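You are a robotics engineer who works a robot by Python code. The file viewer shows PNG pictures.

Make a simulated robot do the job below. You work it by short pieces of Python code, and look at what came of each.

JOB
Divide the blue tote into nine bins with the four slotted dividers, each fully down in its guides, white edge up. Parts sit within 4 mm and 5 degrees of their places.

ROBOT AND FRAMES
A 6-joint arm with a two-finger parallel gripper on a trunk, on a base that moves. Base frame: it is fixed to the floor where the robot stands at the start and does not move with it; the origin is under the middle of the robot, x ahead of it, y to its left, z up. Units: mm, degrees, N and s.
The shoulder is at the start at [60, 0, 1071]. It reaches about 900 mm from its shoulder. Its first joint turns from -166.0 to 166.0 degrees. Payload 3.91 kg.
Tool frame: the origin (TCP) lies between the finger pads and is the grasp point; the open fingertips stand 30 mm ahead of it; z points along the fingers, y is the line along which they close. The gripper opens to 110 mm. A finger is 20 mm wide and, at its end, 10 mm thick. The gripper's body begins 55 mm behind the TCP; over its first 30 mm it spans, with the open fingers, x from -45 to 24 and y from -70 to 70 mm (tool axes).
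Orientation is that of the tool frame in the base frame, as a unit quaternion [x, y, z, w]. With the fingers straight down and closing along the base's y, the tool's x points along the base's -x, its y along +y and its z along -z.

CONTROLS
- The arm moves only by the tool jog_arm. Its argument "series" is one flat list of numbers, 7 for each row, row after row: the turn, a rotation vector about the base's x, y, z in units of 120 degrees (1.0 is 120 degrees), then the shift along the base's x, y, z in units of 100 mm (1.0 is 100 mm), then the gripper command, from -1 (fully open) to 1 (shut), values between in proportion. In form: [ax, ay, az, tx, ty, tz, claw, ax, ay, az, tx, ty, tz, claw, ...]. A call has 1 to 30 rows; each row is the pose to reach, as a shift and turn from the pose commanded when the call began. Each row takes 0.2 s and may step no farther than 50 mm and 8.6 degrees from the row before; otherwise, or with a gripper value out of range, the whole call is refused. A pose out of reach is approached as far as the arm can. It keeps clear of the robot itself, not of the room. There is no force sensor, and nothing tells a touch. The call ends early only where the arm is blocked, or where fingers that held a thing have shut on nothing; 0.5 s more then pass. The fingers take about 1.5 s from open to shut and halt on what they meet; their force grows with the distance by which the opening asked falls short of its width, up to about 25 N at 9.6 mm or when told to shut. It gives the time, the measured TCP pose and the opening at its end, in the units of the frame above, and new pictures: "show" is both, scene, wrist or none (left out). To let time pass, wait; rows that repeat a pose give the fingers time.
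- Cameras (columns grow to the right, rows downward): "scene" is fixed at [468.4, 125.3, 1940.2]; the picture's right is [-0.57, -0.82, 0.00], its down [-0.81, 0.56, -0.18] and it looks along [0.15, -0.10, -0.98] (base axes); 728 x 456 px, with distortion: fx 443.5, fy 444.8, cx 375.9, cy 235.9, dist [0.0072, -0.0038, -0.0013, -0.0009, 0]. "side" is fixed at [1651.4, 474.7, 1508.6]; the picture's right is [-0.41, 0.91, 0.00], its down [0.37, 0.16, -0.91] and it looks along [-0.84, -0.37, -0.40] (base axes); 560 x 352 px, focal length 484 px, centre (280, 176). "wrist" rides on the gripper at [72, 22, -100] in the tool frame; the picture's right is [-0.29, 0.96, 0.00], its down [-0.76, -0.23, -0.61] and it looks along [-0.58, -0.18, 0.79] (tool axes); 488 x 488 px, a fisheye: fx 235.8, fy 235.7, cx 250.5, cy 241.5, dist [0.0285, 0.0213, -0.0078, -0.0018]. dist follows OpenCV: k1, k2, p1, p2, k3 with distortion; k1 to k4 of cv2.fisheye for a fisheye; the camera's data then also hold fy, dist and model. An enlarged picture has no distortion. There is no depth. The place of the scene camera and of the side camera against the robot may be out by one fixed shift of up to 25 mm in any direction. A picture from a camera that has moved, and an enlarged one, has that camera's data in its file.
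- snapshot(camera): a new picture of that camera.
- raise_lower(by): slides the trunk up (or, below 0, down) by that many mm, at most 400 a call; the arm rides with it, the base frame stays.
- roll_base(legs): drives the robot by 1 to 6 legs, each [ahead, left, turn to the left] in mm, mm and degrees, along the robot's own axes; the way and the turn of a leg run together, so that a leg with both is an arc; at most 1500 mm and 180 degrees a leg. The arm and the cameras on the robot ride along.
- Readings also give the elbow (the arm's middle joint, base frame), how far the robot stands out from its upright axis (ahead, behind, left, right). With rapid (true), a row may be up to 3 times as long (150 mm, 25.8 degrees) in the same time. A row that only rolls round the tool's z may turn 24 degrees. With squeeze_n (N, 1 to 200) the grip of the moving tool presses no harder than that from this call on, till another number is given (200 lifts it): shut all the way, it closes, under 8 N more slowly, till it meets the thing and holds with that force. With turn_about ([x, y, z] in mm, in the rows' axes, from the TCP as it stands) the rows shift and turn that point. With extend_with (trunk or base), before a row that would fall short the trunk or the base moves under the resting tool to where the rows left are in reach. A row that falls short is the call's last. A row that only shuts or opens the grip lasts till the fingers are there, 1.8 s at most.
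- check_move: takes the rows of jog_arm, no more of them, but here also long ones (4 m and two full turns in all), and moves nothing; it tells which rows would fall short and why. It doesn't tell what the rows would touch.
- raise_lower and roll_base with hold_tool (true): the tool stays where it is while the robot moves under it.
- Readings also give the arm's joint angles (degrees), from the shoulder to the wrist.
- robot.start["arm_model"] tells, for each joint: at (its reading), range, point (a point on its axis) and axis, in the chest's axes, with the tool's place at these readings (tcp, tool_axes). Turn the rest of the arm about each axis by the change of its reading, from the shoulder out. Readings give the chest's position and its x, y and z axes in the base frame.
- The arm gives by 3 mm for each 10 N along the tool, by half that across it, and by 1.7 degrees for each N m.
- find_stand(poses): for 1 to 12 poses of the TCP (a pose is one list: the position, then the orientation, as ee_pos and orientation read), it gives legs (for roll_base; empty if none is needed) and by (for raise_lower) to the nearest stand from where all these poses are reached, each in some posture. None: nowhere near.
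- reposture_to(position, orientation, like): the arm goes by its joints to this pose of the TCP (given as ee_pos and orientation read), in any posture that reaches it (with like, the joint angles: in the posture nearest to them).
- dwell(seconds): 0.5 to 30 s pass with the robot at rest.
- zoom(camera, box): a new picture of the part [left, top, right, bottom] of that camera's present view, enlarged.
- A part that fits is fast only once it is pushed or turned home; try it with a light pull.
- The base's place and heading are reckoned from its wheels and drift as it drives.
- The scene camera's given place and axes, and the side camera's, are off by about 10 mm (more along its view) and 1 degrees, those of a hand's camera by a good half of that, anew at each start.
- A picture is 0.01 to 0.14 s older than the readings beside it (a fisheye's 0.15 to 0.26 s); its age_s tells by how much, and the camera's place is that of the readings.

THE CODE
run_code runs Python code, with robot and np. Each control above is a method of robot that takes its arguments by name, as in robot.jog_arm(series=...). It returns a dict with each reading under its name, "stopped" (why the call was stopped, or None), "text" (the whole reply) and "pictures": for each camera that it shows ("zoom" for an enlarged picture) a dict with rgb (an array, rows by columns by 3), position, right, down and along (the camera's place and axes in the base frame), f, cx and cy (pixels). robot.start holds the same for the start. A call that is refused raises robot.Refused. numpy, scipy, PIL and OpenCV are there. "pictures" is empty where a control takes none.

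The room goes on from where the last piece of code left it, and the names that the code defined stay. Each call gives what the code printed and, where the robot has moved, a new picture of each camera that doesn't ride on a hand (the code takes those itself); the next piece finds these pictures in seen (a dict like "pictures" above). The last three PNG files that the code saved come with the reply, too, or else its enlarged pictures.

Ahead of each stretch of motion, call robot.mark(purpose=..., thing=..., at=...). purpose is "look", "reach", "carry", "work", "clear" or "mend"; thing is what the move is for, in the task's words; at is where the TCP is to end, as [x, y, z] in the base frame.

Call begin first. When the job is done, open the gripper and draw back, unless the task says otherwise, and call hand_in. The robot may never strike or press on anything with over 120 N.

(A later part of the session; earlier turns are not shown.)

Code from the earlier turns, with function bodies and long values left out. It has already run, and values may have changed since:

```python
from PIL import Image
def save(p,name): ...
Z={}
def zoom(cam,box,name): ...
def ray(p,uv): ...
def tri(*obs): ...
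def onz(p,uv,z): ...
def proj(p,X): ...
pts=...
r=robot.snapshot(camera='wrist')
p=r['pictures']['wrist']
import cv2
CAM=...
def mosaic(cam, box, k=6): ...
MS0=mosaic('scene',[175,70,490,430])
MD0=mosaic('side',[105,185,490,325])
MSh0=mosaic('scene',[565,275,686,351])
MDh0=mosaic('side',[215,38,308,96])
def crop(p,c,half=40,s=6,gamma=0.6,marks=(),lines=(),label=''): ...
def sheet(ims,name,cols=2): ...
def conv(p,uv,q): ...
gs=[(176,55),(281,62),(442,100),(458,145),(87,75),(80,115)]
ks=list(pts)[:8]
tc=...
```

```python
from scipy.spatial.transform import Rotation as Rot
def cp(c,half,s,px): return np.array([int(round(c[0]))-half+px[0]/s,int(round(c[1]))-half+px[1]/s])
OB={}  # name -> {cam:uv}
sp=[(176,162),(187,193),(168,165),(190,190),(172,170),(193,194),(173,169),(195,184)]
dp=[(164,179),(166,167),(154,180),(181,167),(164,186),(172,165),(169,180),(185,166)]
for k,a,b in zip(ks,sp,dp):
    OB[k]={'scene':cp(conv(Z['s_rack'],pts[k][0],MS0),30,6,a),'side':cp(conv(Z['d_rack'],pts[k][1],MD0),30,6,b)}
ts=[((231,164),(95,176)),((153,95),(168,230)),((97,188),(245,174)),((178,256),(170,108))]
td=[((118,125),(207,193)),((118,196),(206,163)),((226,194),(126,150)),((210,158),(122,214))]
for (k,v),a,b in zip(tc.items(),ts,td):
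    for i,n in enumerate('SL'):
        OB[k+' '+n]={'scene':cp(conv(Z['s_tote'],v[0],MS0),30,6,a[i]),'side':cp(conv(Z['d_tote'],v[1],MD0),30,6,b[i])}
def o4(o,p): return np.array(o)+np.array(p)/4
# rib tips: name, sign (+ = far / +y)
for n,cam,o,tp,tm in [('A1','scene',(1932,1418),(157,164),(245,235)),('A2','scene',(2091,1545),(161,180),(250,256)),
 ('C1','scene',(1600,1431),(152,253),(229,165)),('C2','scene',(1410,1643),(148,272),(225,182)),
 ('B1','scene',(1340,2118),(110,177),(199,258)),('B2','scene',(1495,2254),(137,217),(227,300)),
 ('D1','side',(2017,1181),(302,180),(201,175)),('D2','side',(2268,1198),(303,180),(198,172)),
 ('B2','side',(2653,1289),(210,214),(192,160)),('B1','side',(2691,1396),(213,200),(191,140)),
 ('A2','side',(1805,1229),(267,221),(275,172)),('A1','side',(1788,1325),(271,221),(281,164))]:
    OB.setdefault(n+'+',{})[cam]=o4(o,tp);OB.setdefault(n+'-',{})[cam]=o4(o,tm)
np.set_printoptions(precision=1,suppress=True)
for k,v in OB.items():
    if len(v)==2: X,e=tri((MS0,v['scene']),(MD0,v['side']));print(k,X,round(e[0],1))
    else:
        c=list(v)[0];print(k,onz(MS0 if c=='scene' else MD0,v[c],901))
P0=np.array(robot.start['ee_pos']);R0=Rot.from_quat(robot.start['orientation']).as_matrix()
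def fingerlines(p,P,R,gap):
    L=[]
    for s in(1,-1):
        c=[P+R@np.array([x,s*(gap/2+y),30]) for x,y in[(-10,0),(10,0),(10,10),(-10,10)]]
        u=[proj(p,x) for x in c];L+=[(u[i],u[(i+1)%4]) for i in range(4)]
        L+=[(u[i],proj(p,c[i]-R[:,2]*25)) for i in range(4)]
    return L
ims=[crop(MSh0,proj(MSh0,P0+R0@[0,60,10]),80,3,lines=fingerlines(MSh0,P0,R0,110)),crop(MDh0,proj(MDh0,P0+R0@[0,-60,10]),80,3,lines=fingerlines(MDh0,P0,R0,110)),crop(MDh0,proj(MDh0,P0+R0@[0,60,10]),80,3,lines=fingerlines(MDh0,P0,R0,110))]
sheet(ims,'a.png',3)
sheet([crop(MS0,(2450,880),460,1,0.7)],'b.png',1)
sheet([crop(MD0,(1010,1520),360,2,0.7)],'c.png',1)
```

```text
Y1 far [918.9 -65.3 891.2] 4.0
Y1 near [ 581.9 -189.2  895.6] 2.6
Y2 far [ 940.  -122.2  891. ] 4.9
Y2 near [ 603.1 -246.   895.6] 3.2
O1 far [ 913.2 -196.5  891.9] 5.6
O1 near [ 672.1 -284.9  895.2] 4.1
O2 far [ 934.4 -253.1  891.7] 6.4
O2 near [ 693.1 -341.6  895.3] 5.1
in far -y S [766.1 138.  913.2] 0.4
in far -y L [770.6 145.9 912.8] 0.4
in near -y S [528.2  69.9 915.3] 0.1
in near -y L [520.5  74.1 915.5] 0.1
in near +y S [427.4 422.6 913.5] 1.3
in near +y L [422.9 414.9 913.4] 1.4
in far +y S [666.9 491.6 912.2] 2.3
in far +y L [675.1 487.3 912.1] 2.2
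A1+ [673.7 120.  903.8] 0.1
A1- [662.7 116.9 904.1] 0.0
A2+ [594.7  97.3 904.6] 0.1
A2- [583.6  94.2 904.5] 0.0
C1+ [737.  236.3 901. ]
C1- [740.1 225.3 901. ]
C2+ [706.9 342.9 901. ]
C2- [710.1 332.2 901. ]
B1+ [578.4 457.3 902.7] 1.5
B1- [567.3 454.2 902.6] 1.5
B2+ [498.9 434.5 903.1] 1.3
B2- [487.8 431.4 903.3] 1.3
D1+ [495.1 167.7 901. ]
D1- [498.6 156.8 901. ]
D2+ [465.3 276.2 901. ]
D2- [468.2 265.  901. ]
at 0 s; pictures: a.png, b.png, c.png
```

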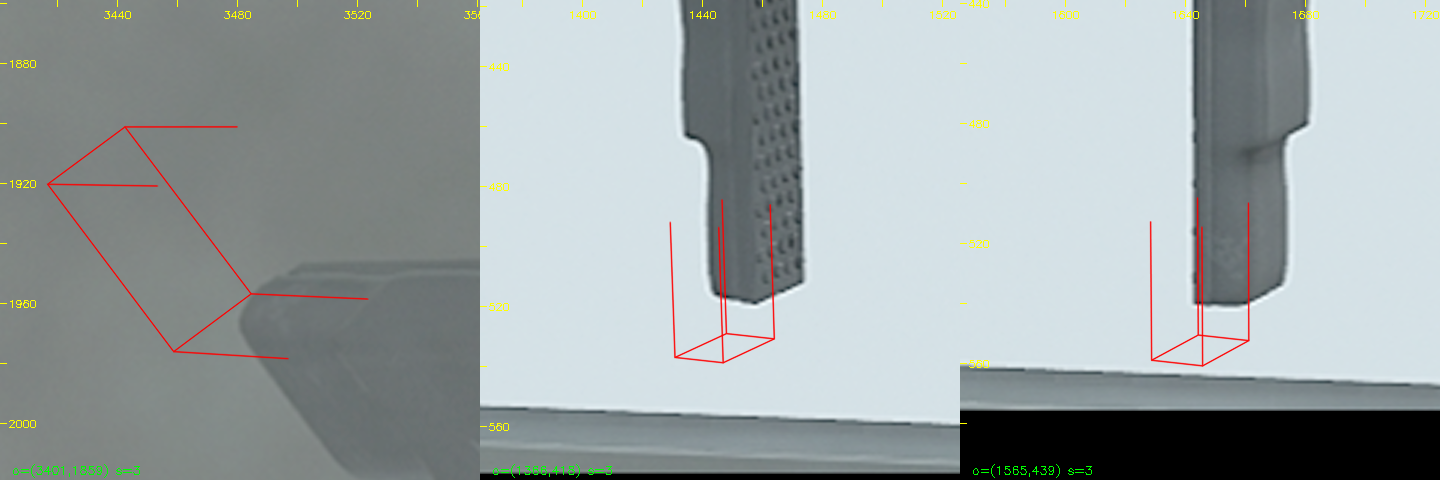

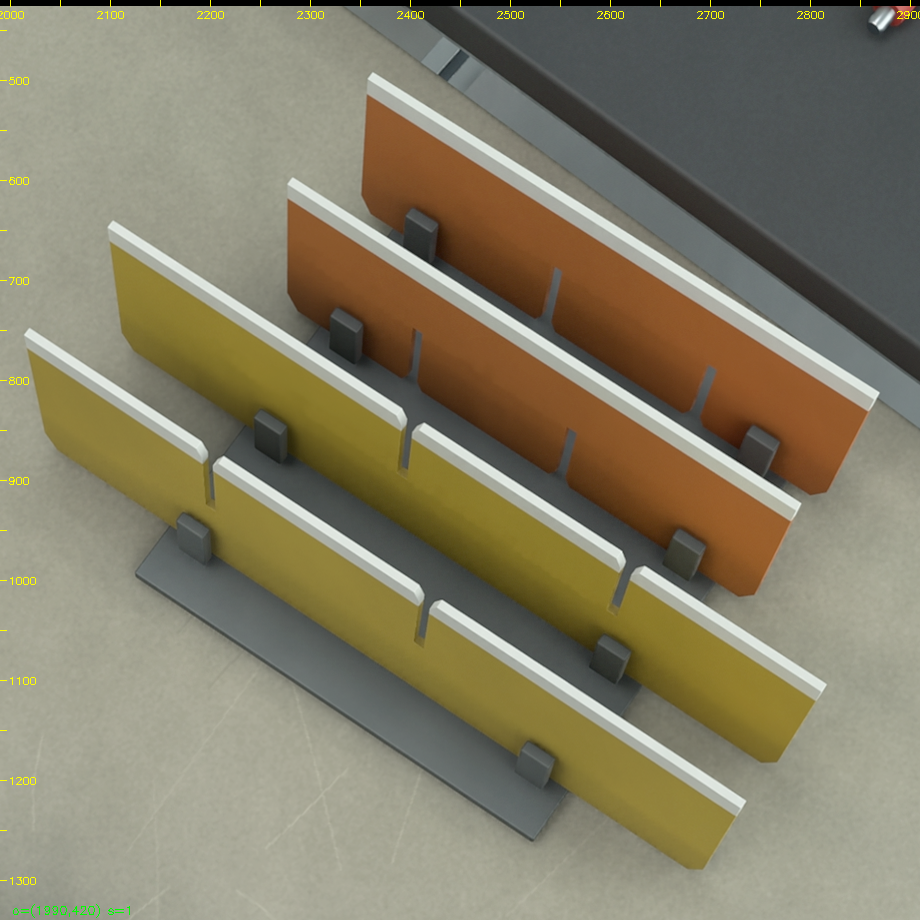

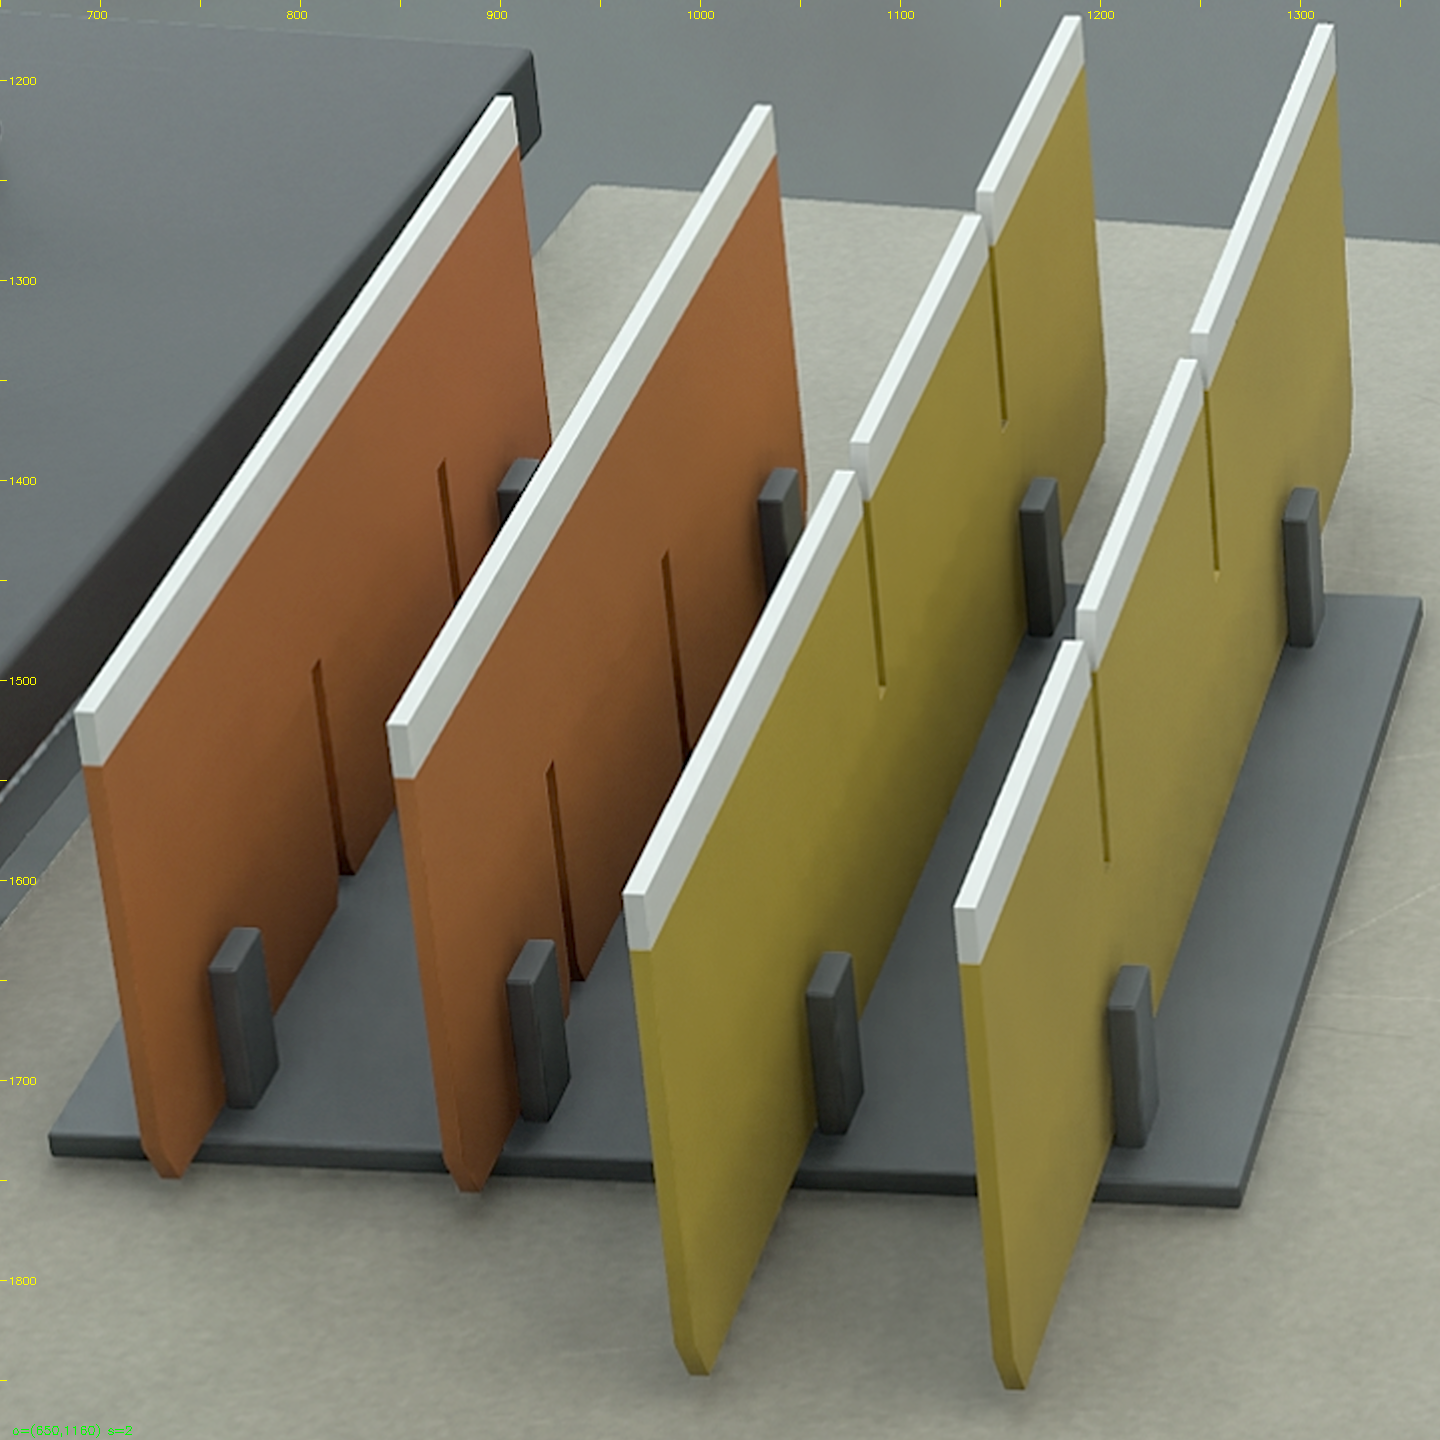

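```python
from scipy.optimize import least_squares
def camR(c): 
    M=np.array([CAM[c]['right'],CAM[c]['down'],CAM[c]['along']]).T
    U,_,Vt=np.linalg.svd(M);return U@Vt
PAR={}; PRI={}
def addp(n,v,s=None):
    PAR[n]=np.atleast_1d(np.array(v,float)).copy()
    if s is not None: PRI[n]=(PAR[n].copy(),np.array(s,float))
for c in CAM: addp(c+'_t',[0,0,0],12);addp(c+'_r',[0,0,0],0.8)
addp('shift',[0,0,0],12)
addp('tote',[597,280,15.9]);addp('zrim',913);addp('zg',903);addp('hw',130);addp('hl',180);addp('ch',6.5);addp('rib',8.5);addp('rs',5.8)
addp('gA',[24,-58]);addp('gC',[-84,28])
addp('ztop',893);addp('H',120)
addp('LY',358);addp('LO',257)
for k,v in {'Y1':[750,-127,20.2],'Y2':[771,-184,20.2],'O1':[792,-240,20.2],'O2':[813,-297,20.2]}.items(): addp(k,v);addp(k+'lean',0,1.0)
def camd(c,P=None):
    P=P or PAR
    R=Rot.from_rotvec(np.radians(P[c+'_r'])).as_matrix()@camR(c)
    return dict(position=CAM[c]['position']+P[c+'_t']+P['shift'],right=R[:,0],down=R[:,1],along=R[:,2],f=CAM[c]['f']*6,cx=CAM[c]['cx']*6,cy=CAM[c]['cy']*6)
def pl(pose,u,v,z):
    a=np.radians(pose[2]);return np.array([pose[0]+u*np.cos(a)-v*np.sin(a),pose[1]+u*np.sin(a)+v*np.cos(a),z])
OBS=[] # (name, cam, uv, fn(P)->X, sigma)
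def mk(k):
    if k[0] in 'YO':
        d=k[:2];s=1 if 'far' in k else -1
        return lambda P: pl(P[d],s*P['L'+d[0]][0]/2,0,P['ztop'][0])
    if k.startswith('in'):
        su=1 if 'far' in k else -1;sv=1 if '+y' in k else -1
        if k[-1]=='S': return lambda P: pl(P['tote'],su*(P['hw'][0]-P['ch'][0]),sv*P['hl'][0],P['zrim'][0])
        return lambda P: pl(P['tote'],su*P['hw'][0],sv*(P['hl'][0]-P['ch'][0]),P['zrim'][0])
    s=1 if k[2]=='+' else -1;i=int(k[1])-1
    if k[0] in 'AB': return lambda P: pl(P['tote'],P['gA'][i]+s*P['rs'][0],(1 if k[0]=='B' else -1)*(P['hl'][0]-P['rib'][0]),P['zg'][0])
    return lambda P: pl(P['tote'],(1 if k[0]=='C' else -1)*(P['hw'][0]-P['rib'][0]),P['gC'][i]+s*P['rs'][0],P['zg'][0])
for k,v in OB.items():
    for c,uv in v.items(): OBS.append((k,c,uv,mk(k),0.7))
# lower far corners in the side picture (c.png: o=(650,1160), s=2)
addp('cx_',6,1.5);addp('cz_',12,4)
for d,a,b in [('Y1',(1003,1356),(1015,1389)),('Y2',(685,1343),(700,1375)),('O1',(456,1165),(471,1191)),('O2',(153,1152),(171,1177))]:
    OBS.append((d+' ch1','side',np.array([650,1160])+np.array(a)/2,(lambda P,d=d: pl(P[d],P['L'+d[0]][0]/2,P[d+'lean'][0]*.9,P['ztop'][0]-P['H'][0]+P['cz_'][0])),1.5))
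    OBS.append((d+' ch2','side',np.array([650,1160])+np.array(b)/2,(lambda P,d=d: pl(P[d],P['L'+d[0]][0]/2-P['cx_'][0],P[d+'lean'][0],P['ztop'][0]-P['H'][0])),1))
for d,a,b in [('Y1',(703,869),(687,869)),('Y2',(777,762),(760,763)),('O1',(755,595),(738,597)),('O2',(827,491),(809,495))]:
    OBS.append((d+' nch1','scene',np.array([1990,420])+np.array(a),(lambda P,d=d: pl(P[d],-P['L'+d[0]][0]/2,1.8+P[d+'lean'][0]*.9,P['ztop'][0]-P['H'][0]+P['cz_'][0])),1.5))
    OBS.append((d+' nch2','scene',np.array([1990,420])+np.array(b),(lambda P,d=d: pl(P[d],-P['L'+d[0]][0]/2+P['cx_'][0],1.8+P[d+'lean'][0],P['ztop'][0]-P['H'][0])),1.5))
def fixobs(n,cam,uv,X,s): OBS.append((n,cam,np.array(uv,float),(lambda P,X=np.array(X,float):X),s))
c1=proj(MSh0,P0+R0@[0,60,10]);c2=proj(MDh0,P0+R0@[0,-60,10]);c3=proj(MDh0,P0+R0@[0,60,10])
fixobs('f0a','scene',cp(c1,80,3,(230,317)),P0+R0@[-10,65,30],6)
fixobs('f0b','scene',cp(c1,80,3,(297,263)),P0+R0@[-10,55,30],5)
fixobs('f0c','side',cp(c2,80,3,(277,304)),P0+R0@[-10,-55,30],3)
fixobs('f0d','side',cp(c2,80,3,(324,281)),P0+R0@[10,-55,30],3)
fixobs('f0e','side',cp(c3,80,3,(233,304)),P0+R0@[-10,55,30],3)
EXTRA=[]
def solve(verbose=True,thr=2):
    names=list(PAR);sz=[len(PAR[n]) for n in names];ix=np.cumsum([0]+sz)
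    def un(x): return {n:x[ix[i]:ix[i+1]] for i,n in enumerate(names)}
    def res(x):
        P=un(x);C={c:camd(c,P) for c in CAM}
        r=[(proj(C[c],fn(P))-uv)/s for n,c,uv,fn,s in OBS]
        r+=[(P[n]-m)/s for n,(m,s) in PRI.items()]
        r+=[np.atleast_1d(e(P)) for n,e in EXTRA]
        return np.concatenate(r)
    o=least_squares(res,np.concatenate([PAR[n] for n in names]),loss='soft_l1',f_scale=2)
    PAR.update({k:v.copy() for k,v in un(o.x).items()})
    sd=un(np.sqrt(np.diag(np.linalg.pinv(o.jac.T@o.jac))))
    np.set_printoptions(precision=2,suppress=True)
    if verbose:
        for n in names: print(n,PAR[n],'+-',sd[n])
    C={c:camd(c) for c in CAM}
    for n,c,uv,fn,s in OBS:
        e=proj(C[c],fn(PAR))-uv
        if np.abs(e).max()>thr: print('res',n,c,e)
    for n,e in EXTRA:
        v=np.atleast_1d(e(PAR))
        if np.abs(v).max()>1.5: print('xres',n,v)
    print('cost',o.cost,len(o.fun))
solve()
```

```text
scene_t [-1.14  8.75 -1.62] +- [7.54 7.67 7.89]
scene_r [-0.49 -1.34  0.15] +- [0.07 0.09 0.41]
side_t [-0.11 -7.47 -5.38] +- [10.3   9.82  7.21]
side_r [0.25 0.17 0.14] +- [0.03 0.04 0.4 ]
shift [-1.25  1.1  -7.16] +- [8.62 8.48 7.95]
tote [617.55 279.26  16.18] +- [4.57 4.56 0.41]
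zrim [916.73] +- [2.13]
zg [906.71] +- [2.2]
hw [129.55] +- [1.07]
hl [180.46] +- [1.49]
ch [6.26] +- [0.12]
rib [8.13] +- [0.13]
rs [5.65] +- [0.08]
gA [ 23.98 -57.83] +- [0.25 0.5 ]
gC [-84.75  24.93] +- [0.72 0.26]
ztop [896.78] +- [2.27]
H [111.47] +- [0.99]
LY [357.93] +- [2.95]
LO [256.27] +- [2.12]
Y1 [ 770.85 -121.65   20.43] +- [4.19 3.85 0.41]
Y1lean [-0.06] +- [0.32]
Y2 [ 791.81 -177.73   20.44] +- [4.29 4.01 0.41]
Y2lean [0.13] +- [0.32]
O1 [ 812.72 -233.76   20.46] +- [4.43 4.22 0.41]
O1lean [0.17] +- [0.34]
O2 [ 833.61 -289.8    20.5 ] +- [4.61 4.48 0.41]
O2lean [0.] +- [0.34]
cx_ [6.17] +- [0.36]
cz_ [11.83] +- [0.51]
res O2 ch1 side [-0.5  -2.01]
res f0b scene [ 2.13 -1.56]
cost 18.576239207959837 175
at 0 s; pictures: none, as the robot has not moved
```

```python
def und(uv):
    K=np.array([[443.5,0,375.9],[0,444.8,235.9],[0,0,1]]);n=cv2.undistortPoints(np.array([[uv]],float),K,np.array([0.0072,-0.0038,-0.0013,-0.0009,0]))[0,0]
    return np.array([n[0]*443.5*6+375.9*6,n[1]*443.5*6+235.9*6])
CS=camd('scene')
for uv in[(533,178),(315,455),(126,287),(351,43),(538,168),(660,10)]: print(uv,onz(CS,und(uv),779))
def Rpsi(psi): return Rot.from_euler('z',psi,degrees=True)*Rot.from_quat([0,1,0,0])
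def pose(p,psi): return [float(x) for x in p]+[float(x) for x in Rpsi(psi).as_quat()]
T=PAR['tote']
poses=[pose([771,-122,890],20.4),pose([792,-178,890],-159.6),pose([813,-234,890],-159.6),pose([834,-290,890],20.4),pose([834,-290,1040],20.4),pose([813,-234,1040],-159.6),
pose(pl(T,24,0,890),-73.8),pose(pl(T,-58,0,890),-73.8),pose(pl(T,0,-85,890),16.2),pose(pl(T,0,25,890),16.2),pose(pl(T,0,25,1050),16.2)]
print(robot.find_stand(poses=poses))
zoom('wrist',[180,20,488,328],'w_base')
zoom('scene',[380,130,728,456],'s_base')
zoom('side',[260,60,460,220],'d_base')
```

```text
(533, 178) [ 558.03 -437.14  779.  ]
(315, 455) [306.92 430.11 779.  ]
(126, 287) [922.62 616.49 779.  ]
(351, 43) [1180.16 -257.45  779.  ]
(538, 168) [ 572.73 -466.16  779.  ]
(660, 10) [  751.92 -1065.96   779.  ]
{'stopped': None, 'text': 'legs: [[300.0, -75.0, 0.0]]\nby: 0.0', 'legs': [[300.0, -75.0, 0.0]], 'by': 0.0, 'pictures': {}}
w_base (488, 488, 3) {'position': array([ 183. , -202.9, 1254.2]), 'right': array([0.29, 0.96, 0.  ]), 'down': array([ 0.76, -0.23,  0.61]), 'along': array([ 0.58, -0.17, -0.79]), 'f': 179.9, 'cx': 102.0, 'cy': 385.6, 'age_s': 0.217}
s_base (453, 728, 3) {'position': array([ 468.4,  125.3, 1940.2]), 'right': array([-0.57, -0.82,  0.  ]), 'down': array([-0.81,  0.56, -0.18]), 'along': array([ 0.15, -0.1 , -0.98]), 'f': 618.4, 'cx': 204.2, 'cy': 146.9, 'age_s': 0.043}
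d_base (352, 560, 3) {'position': array([1651.4,  474.7, 1508.6]), 'right': array([-0.41,  0.91,  0.  ]), 'down': array([ 0.37,  0.16, -0.91]), 'along': array([-0.84, -0.37, -0.4 ]), 'f': 1063.8, 'cx': 104.0, 'cy': 255.2, 'age_s': 0.014}
at 0 s; pictures: scene, side, w_base.png, s_base.png, d_base.png
```

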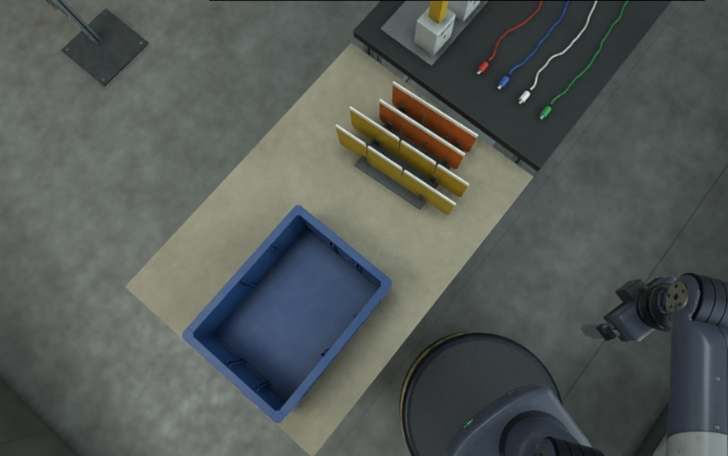

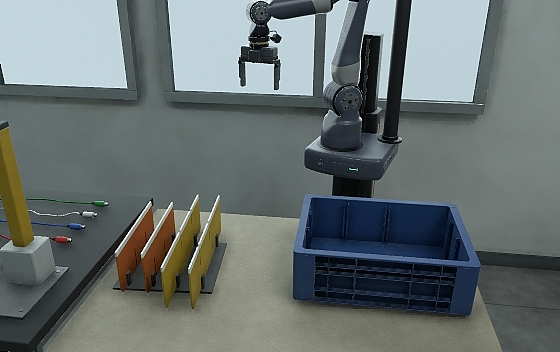

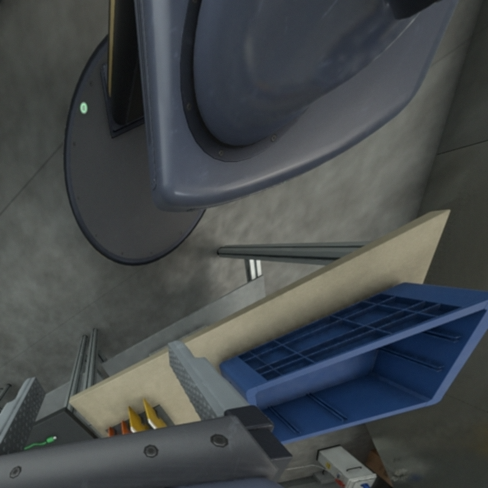

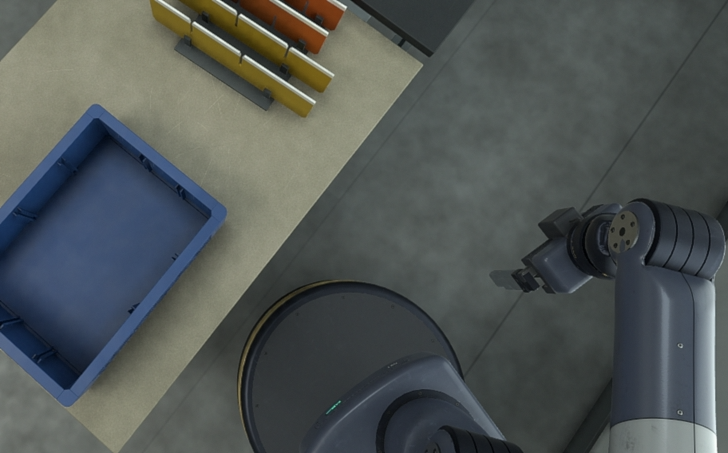

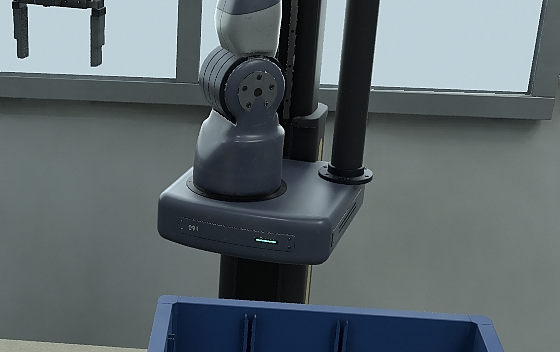

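```python
n=np.array([0.9606,0.278,0])
for uv in[(218,251),(93,329)]: X=onz(Z['w_base'],uv,0);print(X,X@n)
AM=robot.start['arm_model']
def fk(q):
    Tm=np.eye(4)
    for i in range(7):
        a=np.array(AM['axis'][i]);
        if not a.any(): continue
        R=Rot.from_rotvec(a/np.linalg.norm(a)*np.radians(q[i]-AM['at'][i])).as_matrix();p=np.array(AM['point'][i])
        M=np.eye(4);M[:3,:3]=R;M[:3,3]=p-R@p;Tm=Tm@M
    return Tm[:3,:3]@AM['tcp']+Tm[:3,3],Tm[:3,:3]@np.array(AM['tool_axes']).T
def ik(p,R,q0):
    def f(x):
        P,Q=fk(np.insert(x,2,0));return np.r_[P-p,300*Rot.from_matrix(Q@R.T).as_rotvec()]
    o=least_squares(f,np.delete(q0,2));return np.insert(o.x,2,0),np.abs(o.fun).max()
b=np.array([150,-170,1070])
for ps in poses:
    p=np.array(ps[:3])-b;R=Rot.from_quat(ps[3:]).as_matrix();az=np.degrees(np.arctan2(p[1],p[0]-60));psi=np.degrees(np.arctan2(-R[1,0],-R[0,0]))
    print(np.round(ps[:3]),round(psi),*ik(p,R,np.array([-az,45,0,50,0,80,-psi+az])))
print(robot.check_move(series=[0,0,20.4/120,(834-150-255.3)/100,(-290+170+225.2)/100,(1000-1153.2)/100,0, 0,0,20.4/120,(834-150-255.3)/100,(-290+170+225.2)/100,(885-1153.2)/100,0])['text'])
print(robot.check_move(series=[0,0,-73.8/120,(640-150-255.3)/100,(286+170+225.2)/100,(1060-1153.2)/100,0, 0,0,-73.8/120,(640-150-255.3)/100,(286+170+225.2)/100,(885-1153.2)/100,0])['text'])
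```

```text
[385.11 415.57   0.  ] 485.4672809967732
[ 601.42 -393.88    0.  ] 468.2292433087551
[ 771. -122.  890.] 20 [ -4.9   57.18   0.    63.58  -0.    59.23 -15.49] 1.4210854715202004e-13
[ 792. -178.  890.] -160 [  0.78  59.79   0.    58.21  -0.    61.99 158.83] 3.126388037344441e-13
[ 813. -234.  890.] -160 [  6.05  63.41   0.    50.75  -0.    65.83 153.56] 1.4210854715202004e-13
[ 834. -290.  890.] 20 [ 10.87  68.35   0.    40.57  -0.    71.07 -31.27] 3.410605131648481e-13
[ 834. -290. 1040.] 20 [ 10.87  59.86   0.    30.79  -0.    89.34 -31.27] 1.1368683772161603e-13
[ 813. -234. 1040.] -160 [  6.04  53.64   0.    42.38  -0.    83.97 153.56] 2.834854226956971e-13
[641. 286. 890.] -74 [-46.65  66.88   0.    43.61   0.    69.51 120.45] 3.410605131648481e-13
[562. 263. 890.] -74 [-50.92  56.54   0.    64.92   0.    58.54 124.72] 1.7053025658242404e-13
[641. 198. 890.] 16 [-40.46  57.68   0.    62.57  -0.    59.75  24.26] 3.979039320256561e-13
[611. 303. 890.] 16 [-49.76  65.65   0.    46.14   0.    68.21  33.57] 1.7053025658242404e-13
[ 611.  303. 1050.] 16 [-49.77  56.13   0.    36.08   0.    87.79  33.57] 1.3812950783176348e-11
every row is in reach
every row is in reach
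at 0 s; pictures: scene, side
```

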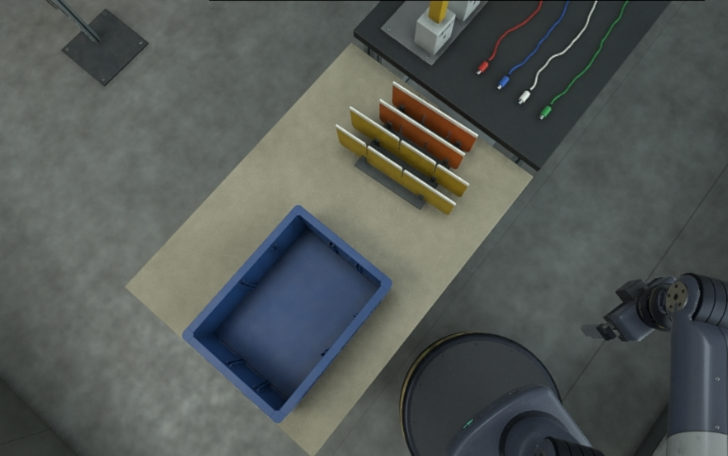

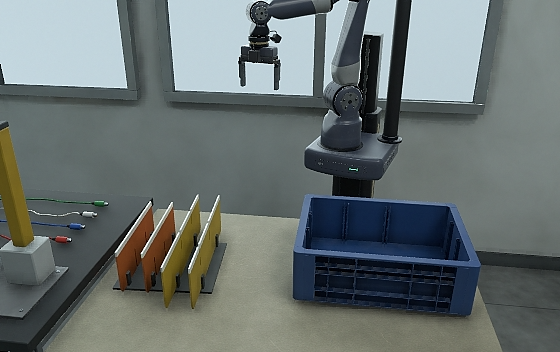

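```python
robot.mark(purpose='reach',thing='first long (yellow) divider',at=[771,-122,892])
r=robot.roll_base(legs=[[150,-170,0]]);print(r['text']);LAST=r
print({k:v for k,v in r['pictures']['scene'].items() if k!='rgb'})
```

```text
t: 1.8
ee_pos: [402.0, -395.8, 1154.3]
orientation: [-0.002, 1.0, 0.0, 0.0]
finger_gap: 110.0
joint angles: [49.1, -0.1, 0.0, 97.9, 0.0, 82.2, -49.1]
elbow: [186.1, -148.4, 1433.9]
trunk travel left (down, up): [-511.0, 79.0]
robot x, y, heading: [148.9, -173.1, 0.3]
stands out: [309.0, 296.0, 296.0, 296.0]
chest position: [145.9, -171.5, 1071.6]
chest axes: [[1.0, 0.0057, 0.0003], [-0.0057, 1.0, -0.0005], [-0.0003, 0.0005, 1.0]]
{'position': array([ 468.5,  125.3, 1940.2]), 'right': array([-0.57, -0.82,  0.  ]), 'down': array([-0.81,  0.56, -0.18]), 'along': array([ 0.15, -0.1 , -0.98]), 'f': 443.5, 'cx': 375.9, 'cy': 235.9, 'fy': 444.8, 'dist': array([ 0.01, -0.  , -0.  , -0.  ,  0.  ]), 'model': 'radial', 'age_s': 0.049}
at 2 s; pictures: scene, side
```

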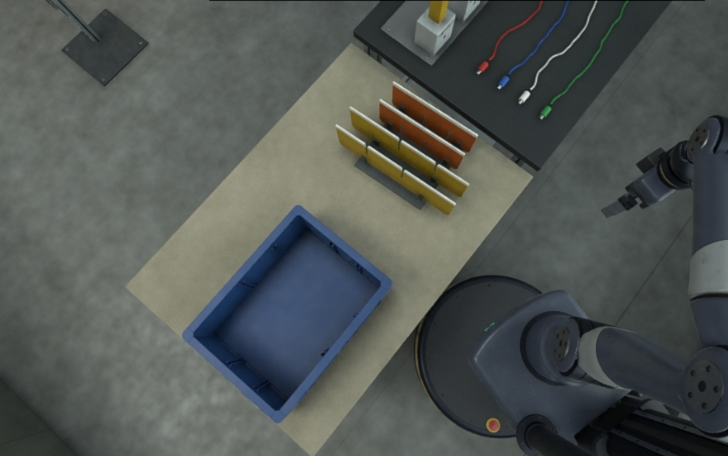

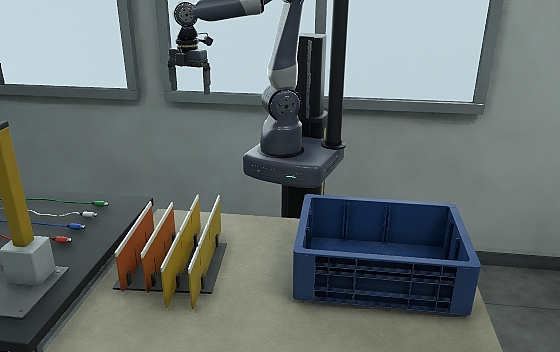

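```python
ST={}
def station(name,r,boxes=None,wrist=True):
    P=np.array(r['ee_pos']);R=Rot.from_quat(r['orientation']).as_matrix()
    s=dict(P=P,R=R,gap=r['finger_gap'],q=r['joint angles'],r=r)
    for c in CAM:
        if boxes and c in boxes: box=boxes[c]
        else:
            u=np.array([proj(camd(c),P+R@np.array([x,y,z]))/6 for x in(-50,50) for y in(-80,80) for z in(35,-100)])
            box=[*u.min(0),*u.max(0)]
        s[c]=mosaic(c,box)
    if wrist: s['wrist']=robot.snapshot(camera='wrist')['pictures']['wrist']
    ST[name]=s;return s
s=station('s1',LAST)
def fsheet(s,name,half=60,sc=4):
    ims=[]
    for c in CAM:
        C=camd(c)
        for sg in(-1,1): ims.append(crop(s[c],proj(C,s['P']+s['R']@[0,sg*(s['gap']/2+5),20]),half,sc,lines=fingerlines(C,s['P'],s['R'],s['gap'])))
    sheet(ims,name,2)
fsheet(s,'a.png')
sheet([crop(s[c],proj(camd(c),s['P']+s['R']@[0,0,-40]),h,k) for c,h,k in(('scene',240,2),('side',160,3))],'b.png',2)
```

```text
at 2 s; pictures: a.png, b.png
```

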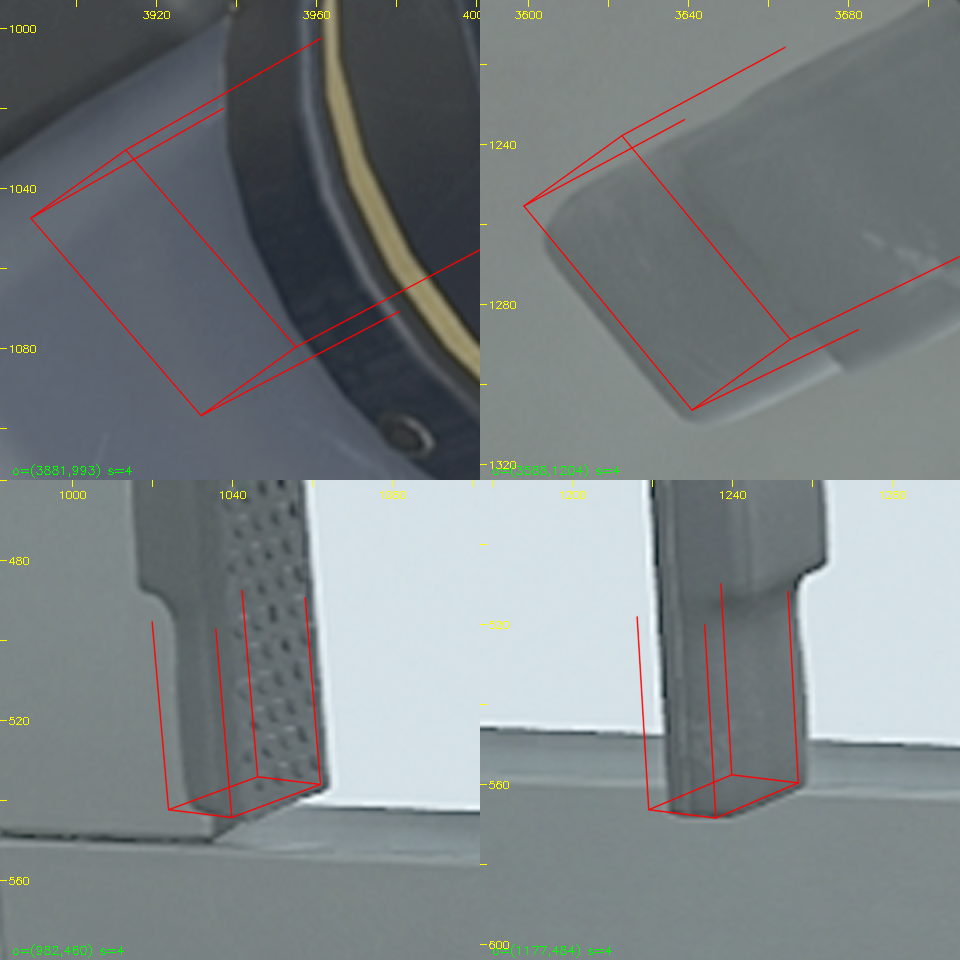

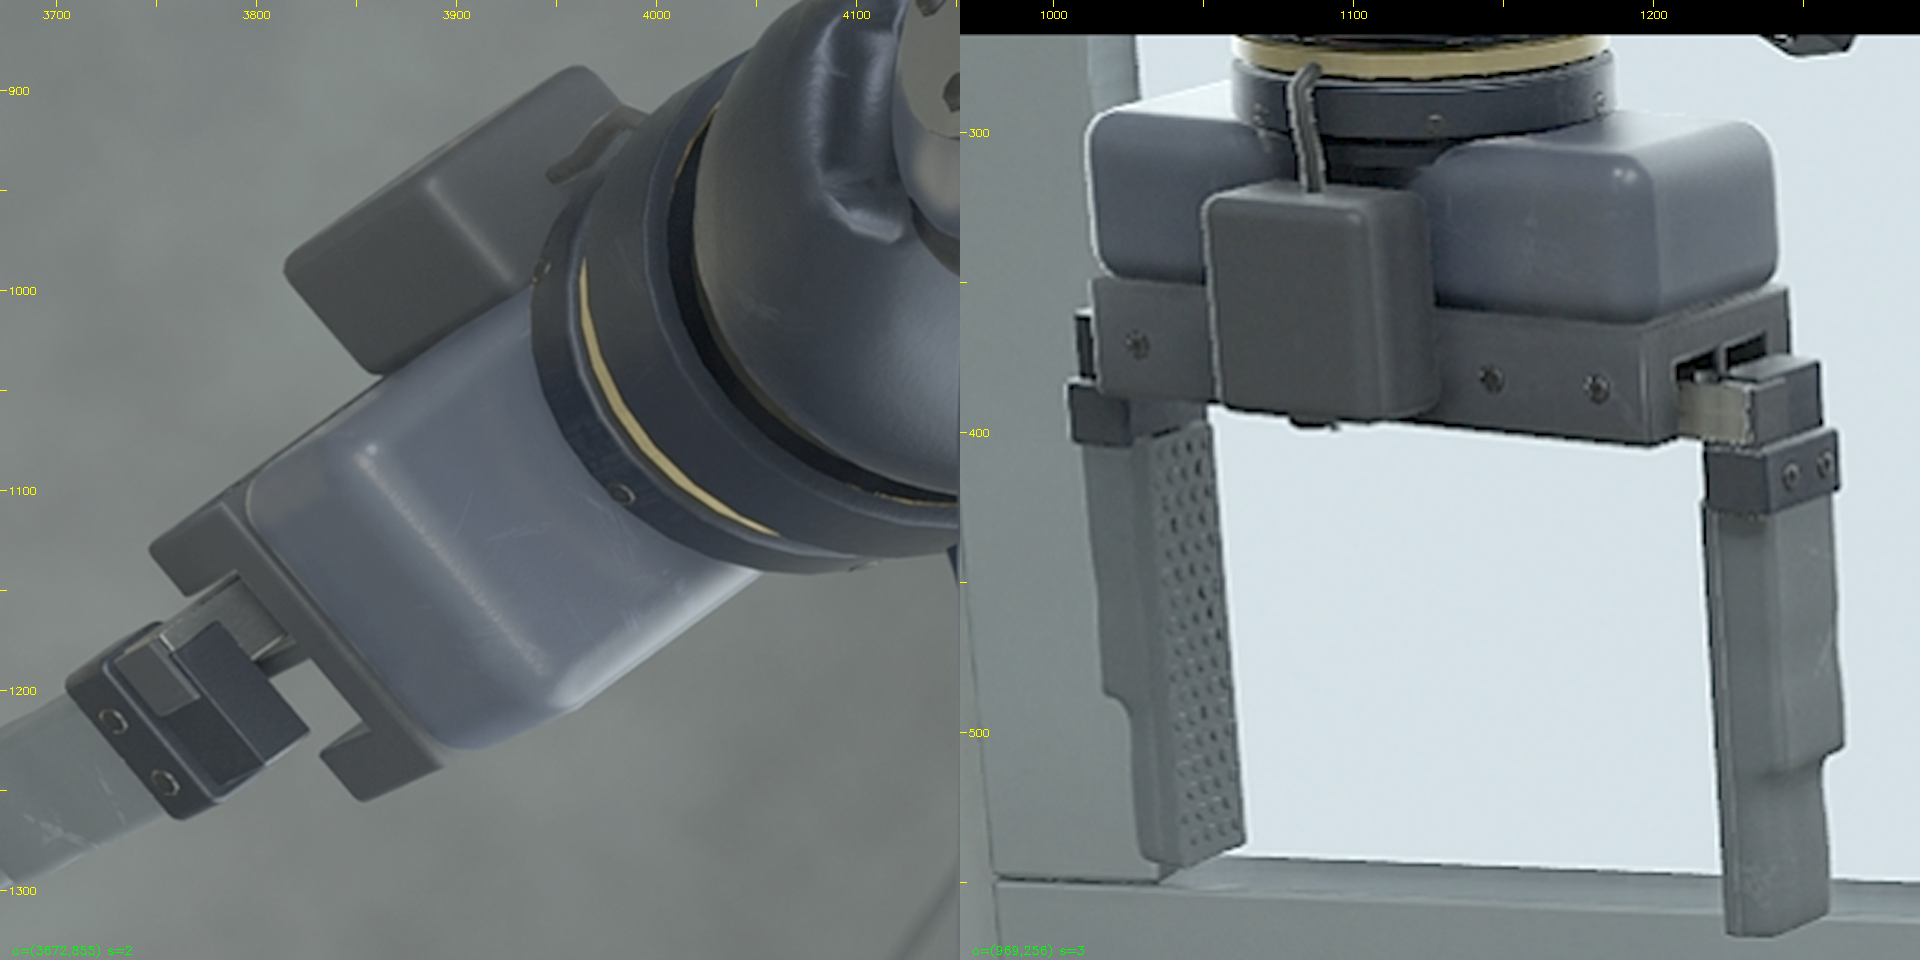

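```python
from scipy.interpolate import CubicSpline
CMD=dict(p=np.array(LAST['ee_pos']),psi=0.2,tilt=np.zeros(2),gap=110.)
LOG=[]
def Rfull(psi,tilt): return Rot.from_rotvec(np.radians([tilt[0],tilt[1],0]))*Rpsi(psi)
def rows_for(states):
    R0_=Rfull(CMD['psi'],CMD['tilt']);out=[];prev=np.zeros(3)
    for s in states:
        rv=(Rfull(s[3],s[4:6])*R0_.inv()).as_rotvec()
        if np.linalg.norm(rv-prev)>3: rv=rv-2*np.pi*rv/np.linalg.norm(rv)
        prev=rv
        out+=list(np.degrees(rv)/120)+list((s[:3]-CMD['p'])/100)+[float(np.clip(1-2*s[6]/110,-1,1))]
    return [float(x) for x in out]
def cur(): return np.r_[CMD['p'],CMD['psi'],CMD['tilt'],CMD['gap']]
def send(states,**kw):
    global LAST
    r=robot.jog_arm(series=rows_for(states),**kw);LAST=r
    s=states[-1];CMD.update(p=s[:3].copy(),psi=float(s[3]),tilt=s[4:6].copy(),gap=float(s[6]))
    e=np.degrees((Rot.from_quat(r['orientation'])*Rfull(CMD['psi'],CMD['tilt']).inv()).as_rotvec())
    print('rows',len(states),'stopped',r['stopped'],'t',r['t'],'cmd',cur(),'ee',r['ee_pos'],'dpos',np.array(r['ee_pos'])-CMD['p'],'drot',e,'gap',r['finger_gap'],'q',r['joint angles'],'chest',r['chest position'])
    LOG.append((cur(),r));return r
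def wp(p=None,psi=None,tilt=None,gap=None,base=None):
    s=(cur() if base is None else base).copy()
    if p is not None:s[:3]=p
    if psi is not None:s[3]=psi
    if tilt is not None:s[4:6]=tilt
    if gap is not None:s[6]=gap
    return s
def path(wps,v=42,w=7.5,blend=30,acc=3):
    # polyline with rounded corners, eased at both ends; v mm and w degrees a row
    W=[cur()]+list(wps);D=[W[0]]
    for i in range(1,len(W)-1):
        a,b,c=W[i-1],W[i],W[i+1]
        fa=min(.5,blend/max(np.linalg.norm((a-b)[:3]),1e-6));fc=min(.5,blend/max(np.linalg.norm((c-b)[:3]),1e-6))
        A=b+(a-b)*fa;C=b+(c-b)*fc
        D+=[(1-t)**2*A+2*t*(1-t)*b+t*t*C for t in np.linspace(0,1,12)]
    D=np.array(D+[W[-1]]);d=np.diff(D,axis=0)
    cost=np.maximum(np.maximum(np.linalg.norm(d[:,:3],axis=1)/v,np.linalg.norm(d[:,3:6],axis=1)/w),1e-6);S=np.r_[0,np.cumsum(cost)]
    for n in range(1,200):
        k=np.arange(n);prof=np.minimum(1,np.minimum(k+1,n-k)/acc)
        if prof.sum()>=S[-1]:break
    u=np.cumsum(prof)/prof.sum()*S[-1]
    return [np.array([np.interp(x,S,D[:,j]) for j in range(7)]) for x in u]
# calibration observations of the hand
addp('fs',[6,15,-45],[3,3,10]);addp('rsx',-22,4);addp('rsy',[50,32],5);addp('rsz',-67,6)
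def stpose(P,n):
    s=ST[n];return s['P']+P['n_'+n][:3],Rot.from_rotvec(np.radians(P['n_'+n][3:])).as_matrix()@s['R']
def toolobs(n,lab,cam,uv,fn,sig):
    if 'n_'+n not in PAR: addp('n_'+n,[0]*6,[.6,.6,.6,.15,.15,.15])
    def F(P):
        p,R=stpose(P,n);return p+R@np.array(fn(P) if callable(fn) else fn,float)
    OBS.append((n+' '+lab,cam,np.array(uv,float),F,sig))
def fscrew(n,sx,sy): return lambda P:[sx*P['fs'][0],sy*(ST[n]['gap']/2+P['fs'][1]),P['fs'][2]]
def rscrew(sx,sy,i): return lambda P:[-sx*P['rsx'][0],sy*P['rsy'][i],P['rsz'][0]]
s=ST['s1'];cs=proj(camd('scene'),s['P']+s['R']@[0,0,-40]);cd=proj(camd('side'),s['P']+s['R']@[0,0,-40])
toolobs('s1','fs-','scene',cp(cs,240,2,(113,720)),fscrew('s1',-1,1),1);toolobs('s1','fs+','scene',cp(cs,240,2,(165,782)),fscrew('s1',1,1),1)
toolobs('s1','fs-','side',cp(cd,160,3,(831,476)),fscrew('s1',-1,1),1);toolobs('s1','fs+','side',cp(cd,160,3,(866,463)),fscrew('s1',1,1),1)
toolobs('s1','r0','side',cp(cd,160,3,(178,344)),rscrew(-1,-1,0),1);toolobs('s1','r1','side',cp(cd,160,3,(531,378)),rscrew(-1,1,1),1);toolobs('s1','r2','side',cp(cd,160,3,(637,388)),rscrew(-1,1,0),1)
toolobs('s1','t0','side',cp(cd,160,3,(222,868)),[-10,-55,30],2);toolobs('s1','t1','side',cp(cd,160,3,(286,843)),[10,-55,30],1.5);toolobs('s1','t2','side',cp(cd,160,3,(766,933)),[-10,55,30],1.5)
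toolobs('s1','t3','scene',(3588+138/4,1204+335/4),[0,64,30],3)
solve(False);print(PAR['Y1'],PAR['ztop'],PAR['tote'])
Y=PAR['Y1']
robot.mark(purpose='reach',thing='first long (yellow) divider',at=[float(Y[0]),float(Y[1]),890])
pa=path([wp([Y[0],Y[1],1000],Y[2],gap=36),wp([Y[0],Y[1],945],Y[2],gap=36)],blend=50)
r=send(pa)
s=station('s2',r,{'scene':[325,75,490,230]})
fsheet(s,'a.png')
sheet([crop(s[c],proj(camd(c),s['P']+s['R']@[0,0,-20]),h,k) for c,h,k in(('scene',200,2),('side',200,2))],'b.png',2)
Image.fromarray(s['wrist']['rgb']).resize((976,976),Image.BICUBIC).save('c.png')
```

```text
res O2 ch1 side [-0.49 -2.01]
res f0a scene [0.65 2.53]
res f0b scene [4.24 1.16]
res f0d side [2.91 1.05]
cost 22.655014429390153 210
[ 774.13 -121.98   20.34] [896.48] [620.82 280.83  16.09]
rows 15 stopped None t 5.9 cmd [ 774.13 -121.98  945.     20.34    0.      0.     36.  ] ee [774.0, -123.8, 945.4] dpos [-0.13 -1.82  0.4 ] drot [ 0.23  0.04 -0.06] gap 37.0 q [-4.4, 53.0, 0.0, 60.6, 0.2, 66.3, -15.6] chest [148.5, -171.2, 1071.2]
at 6 s; pictures: scene, side, a.png, b.png, c.png
```

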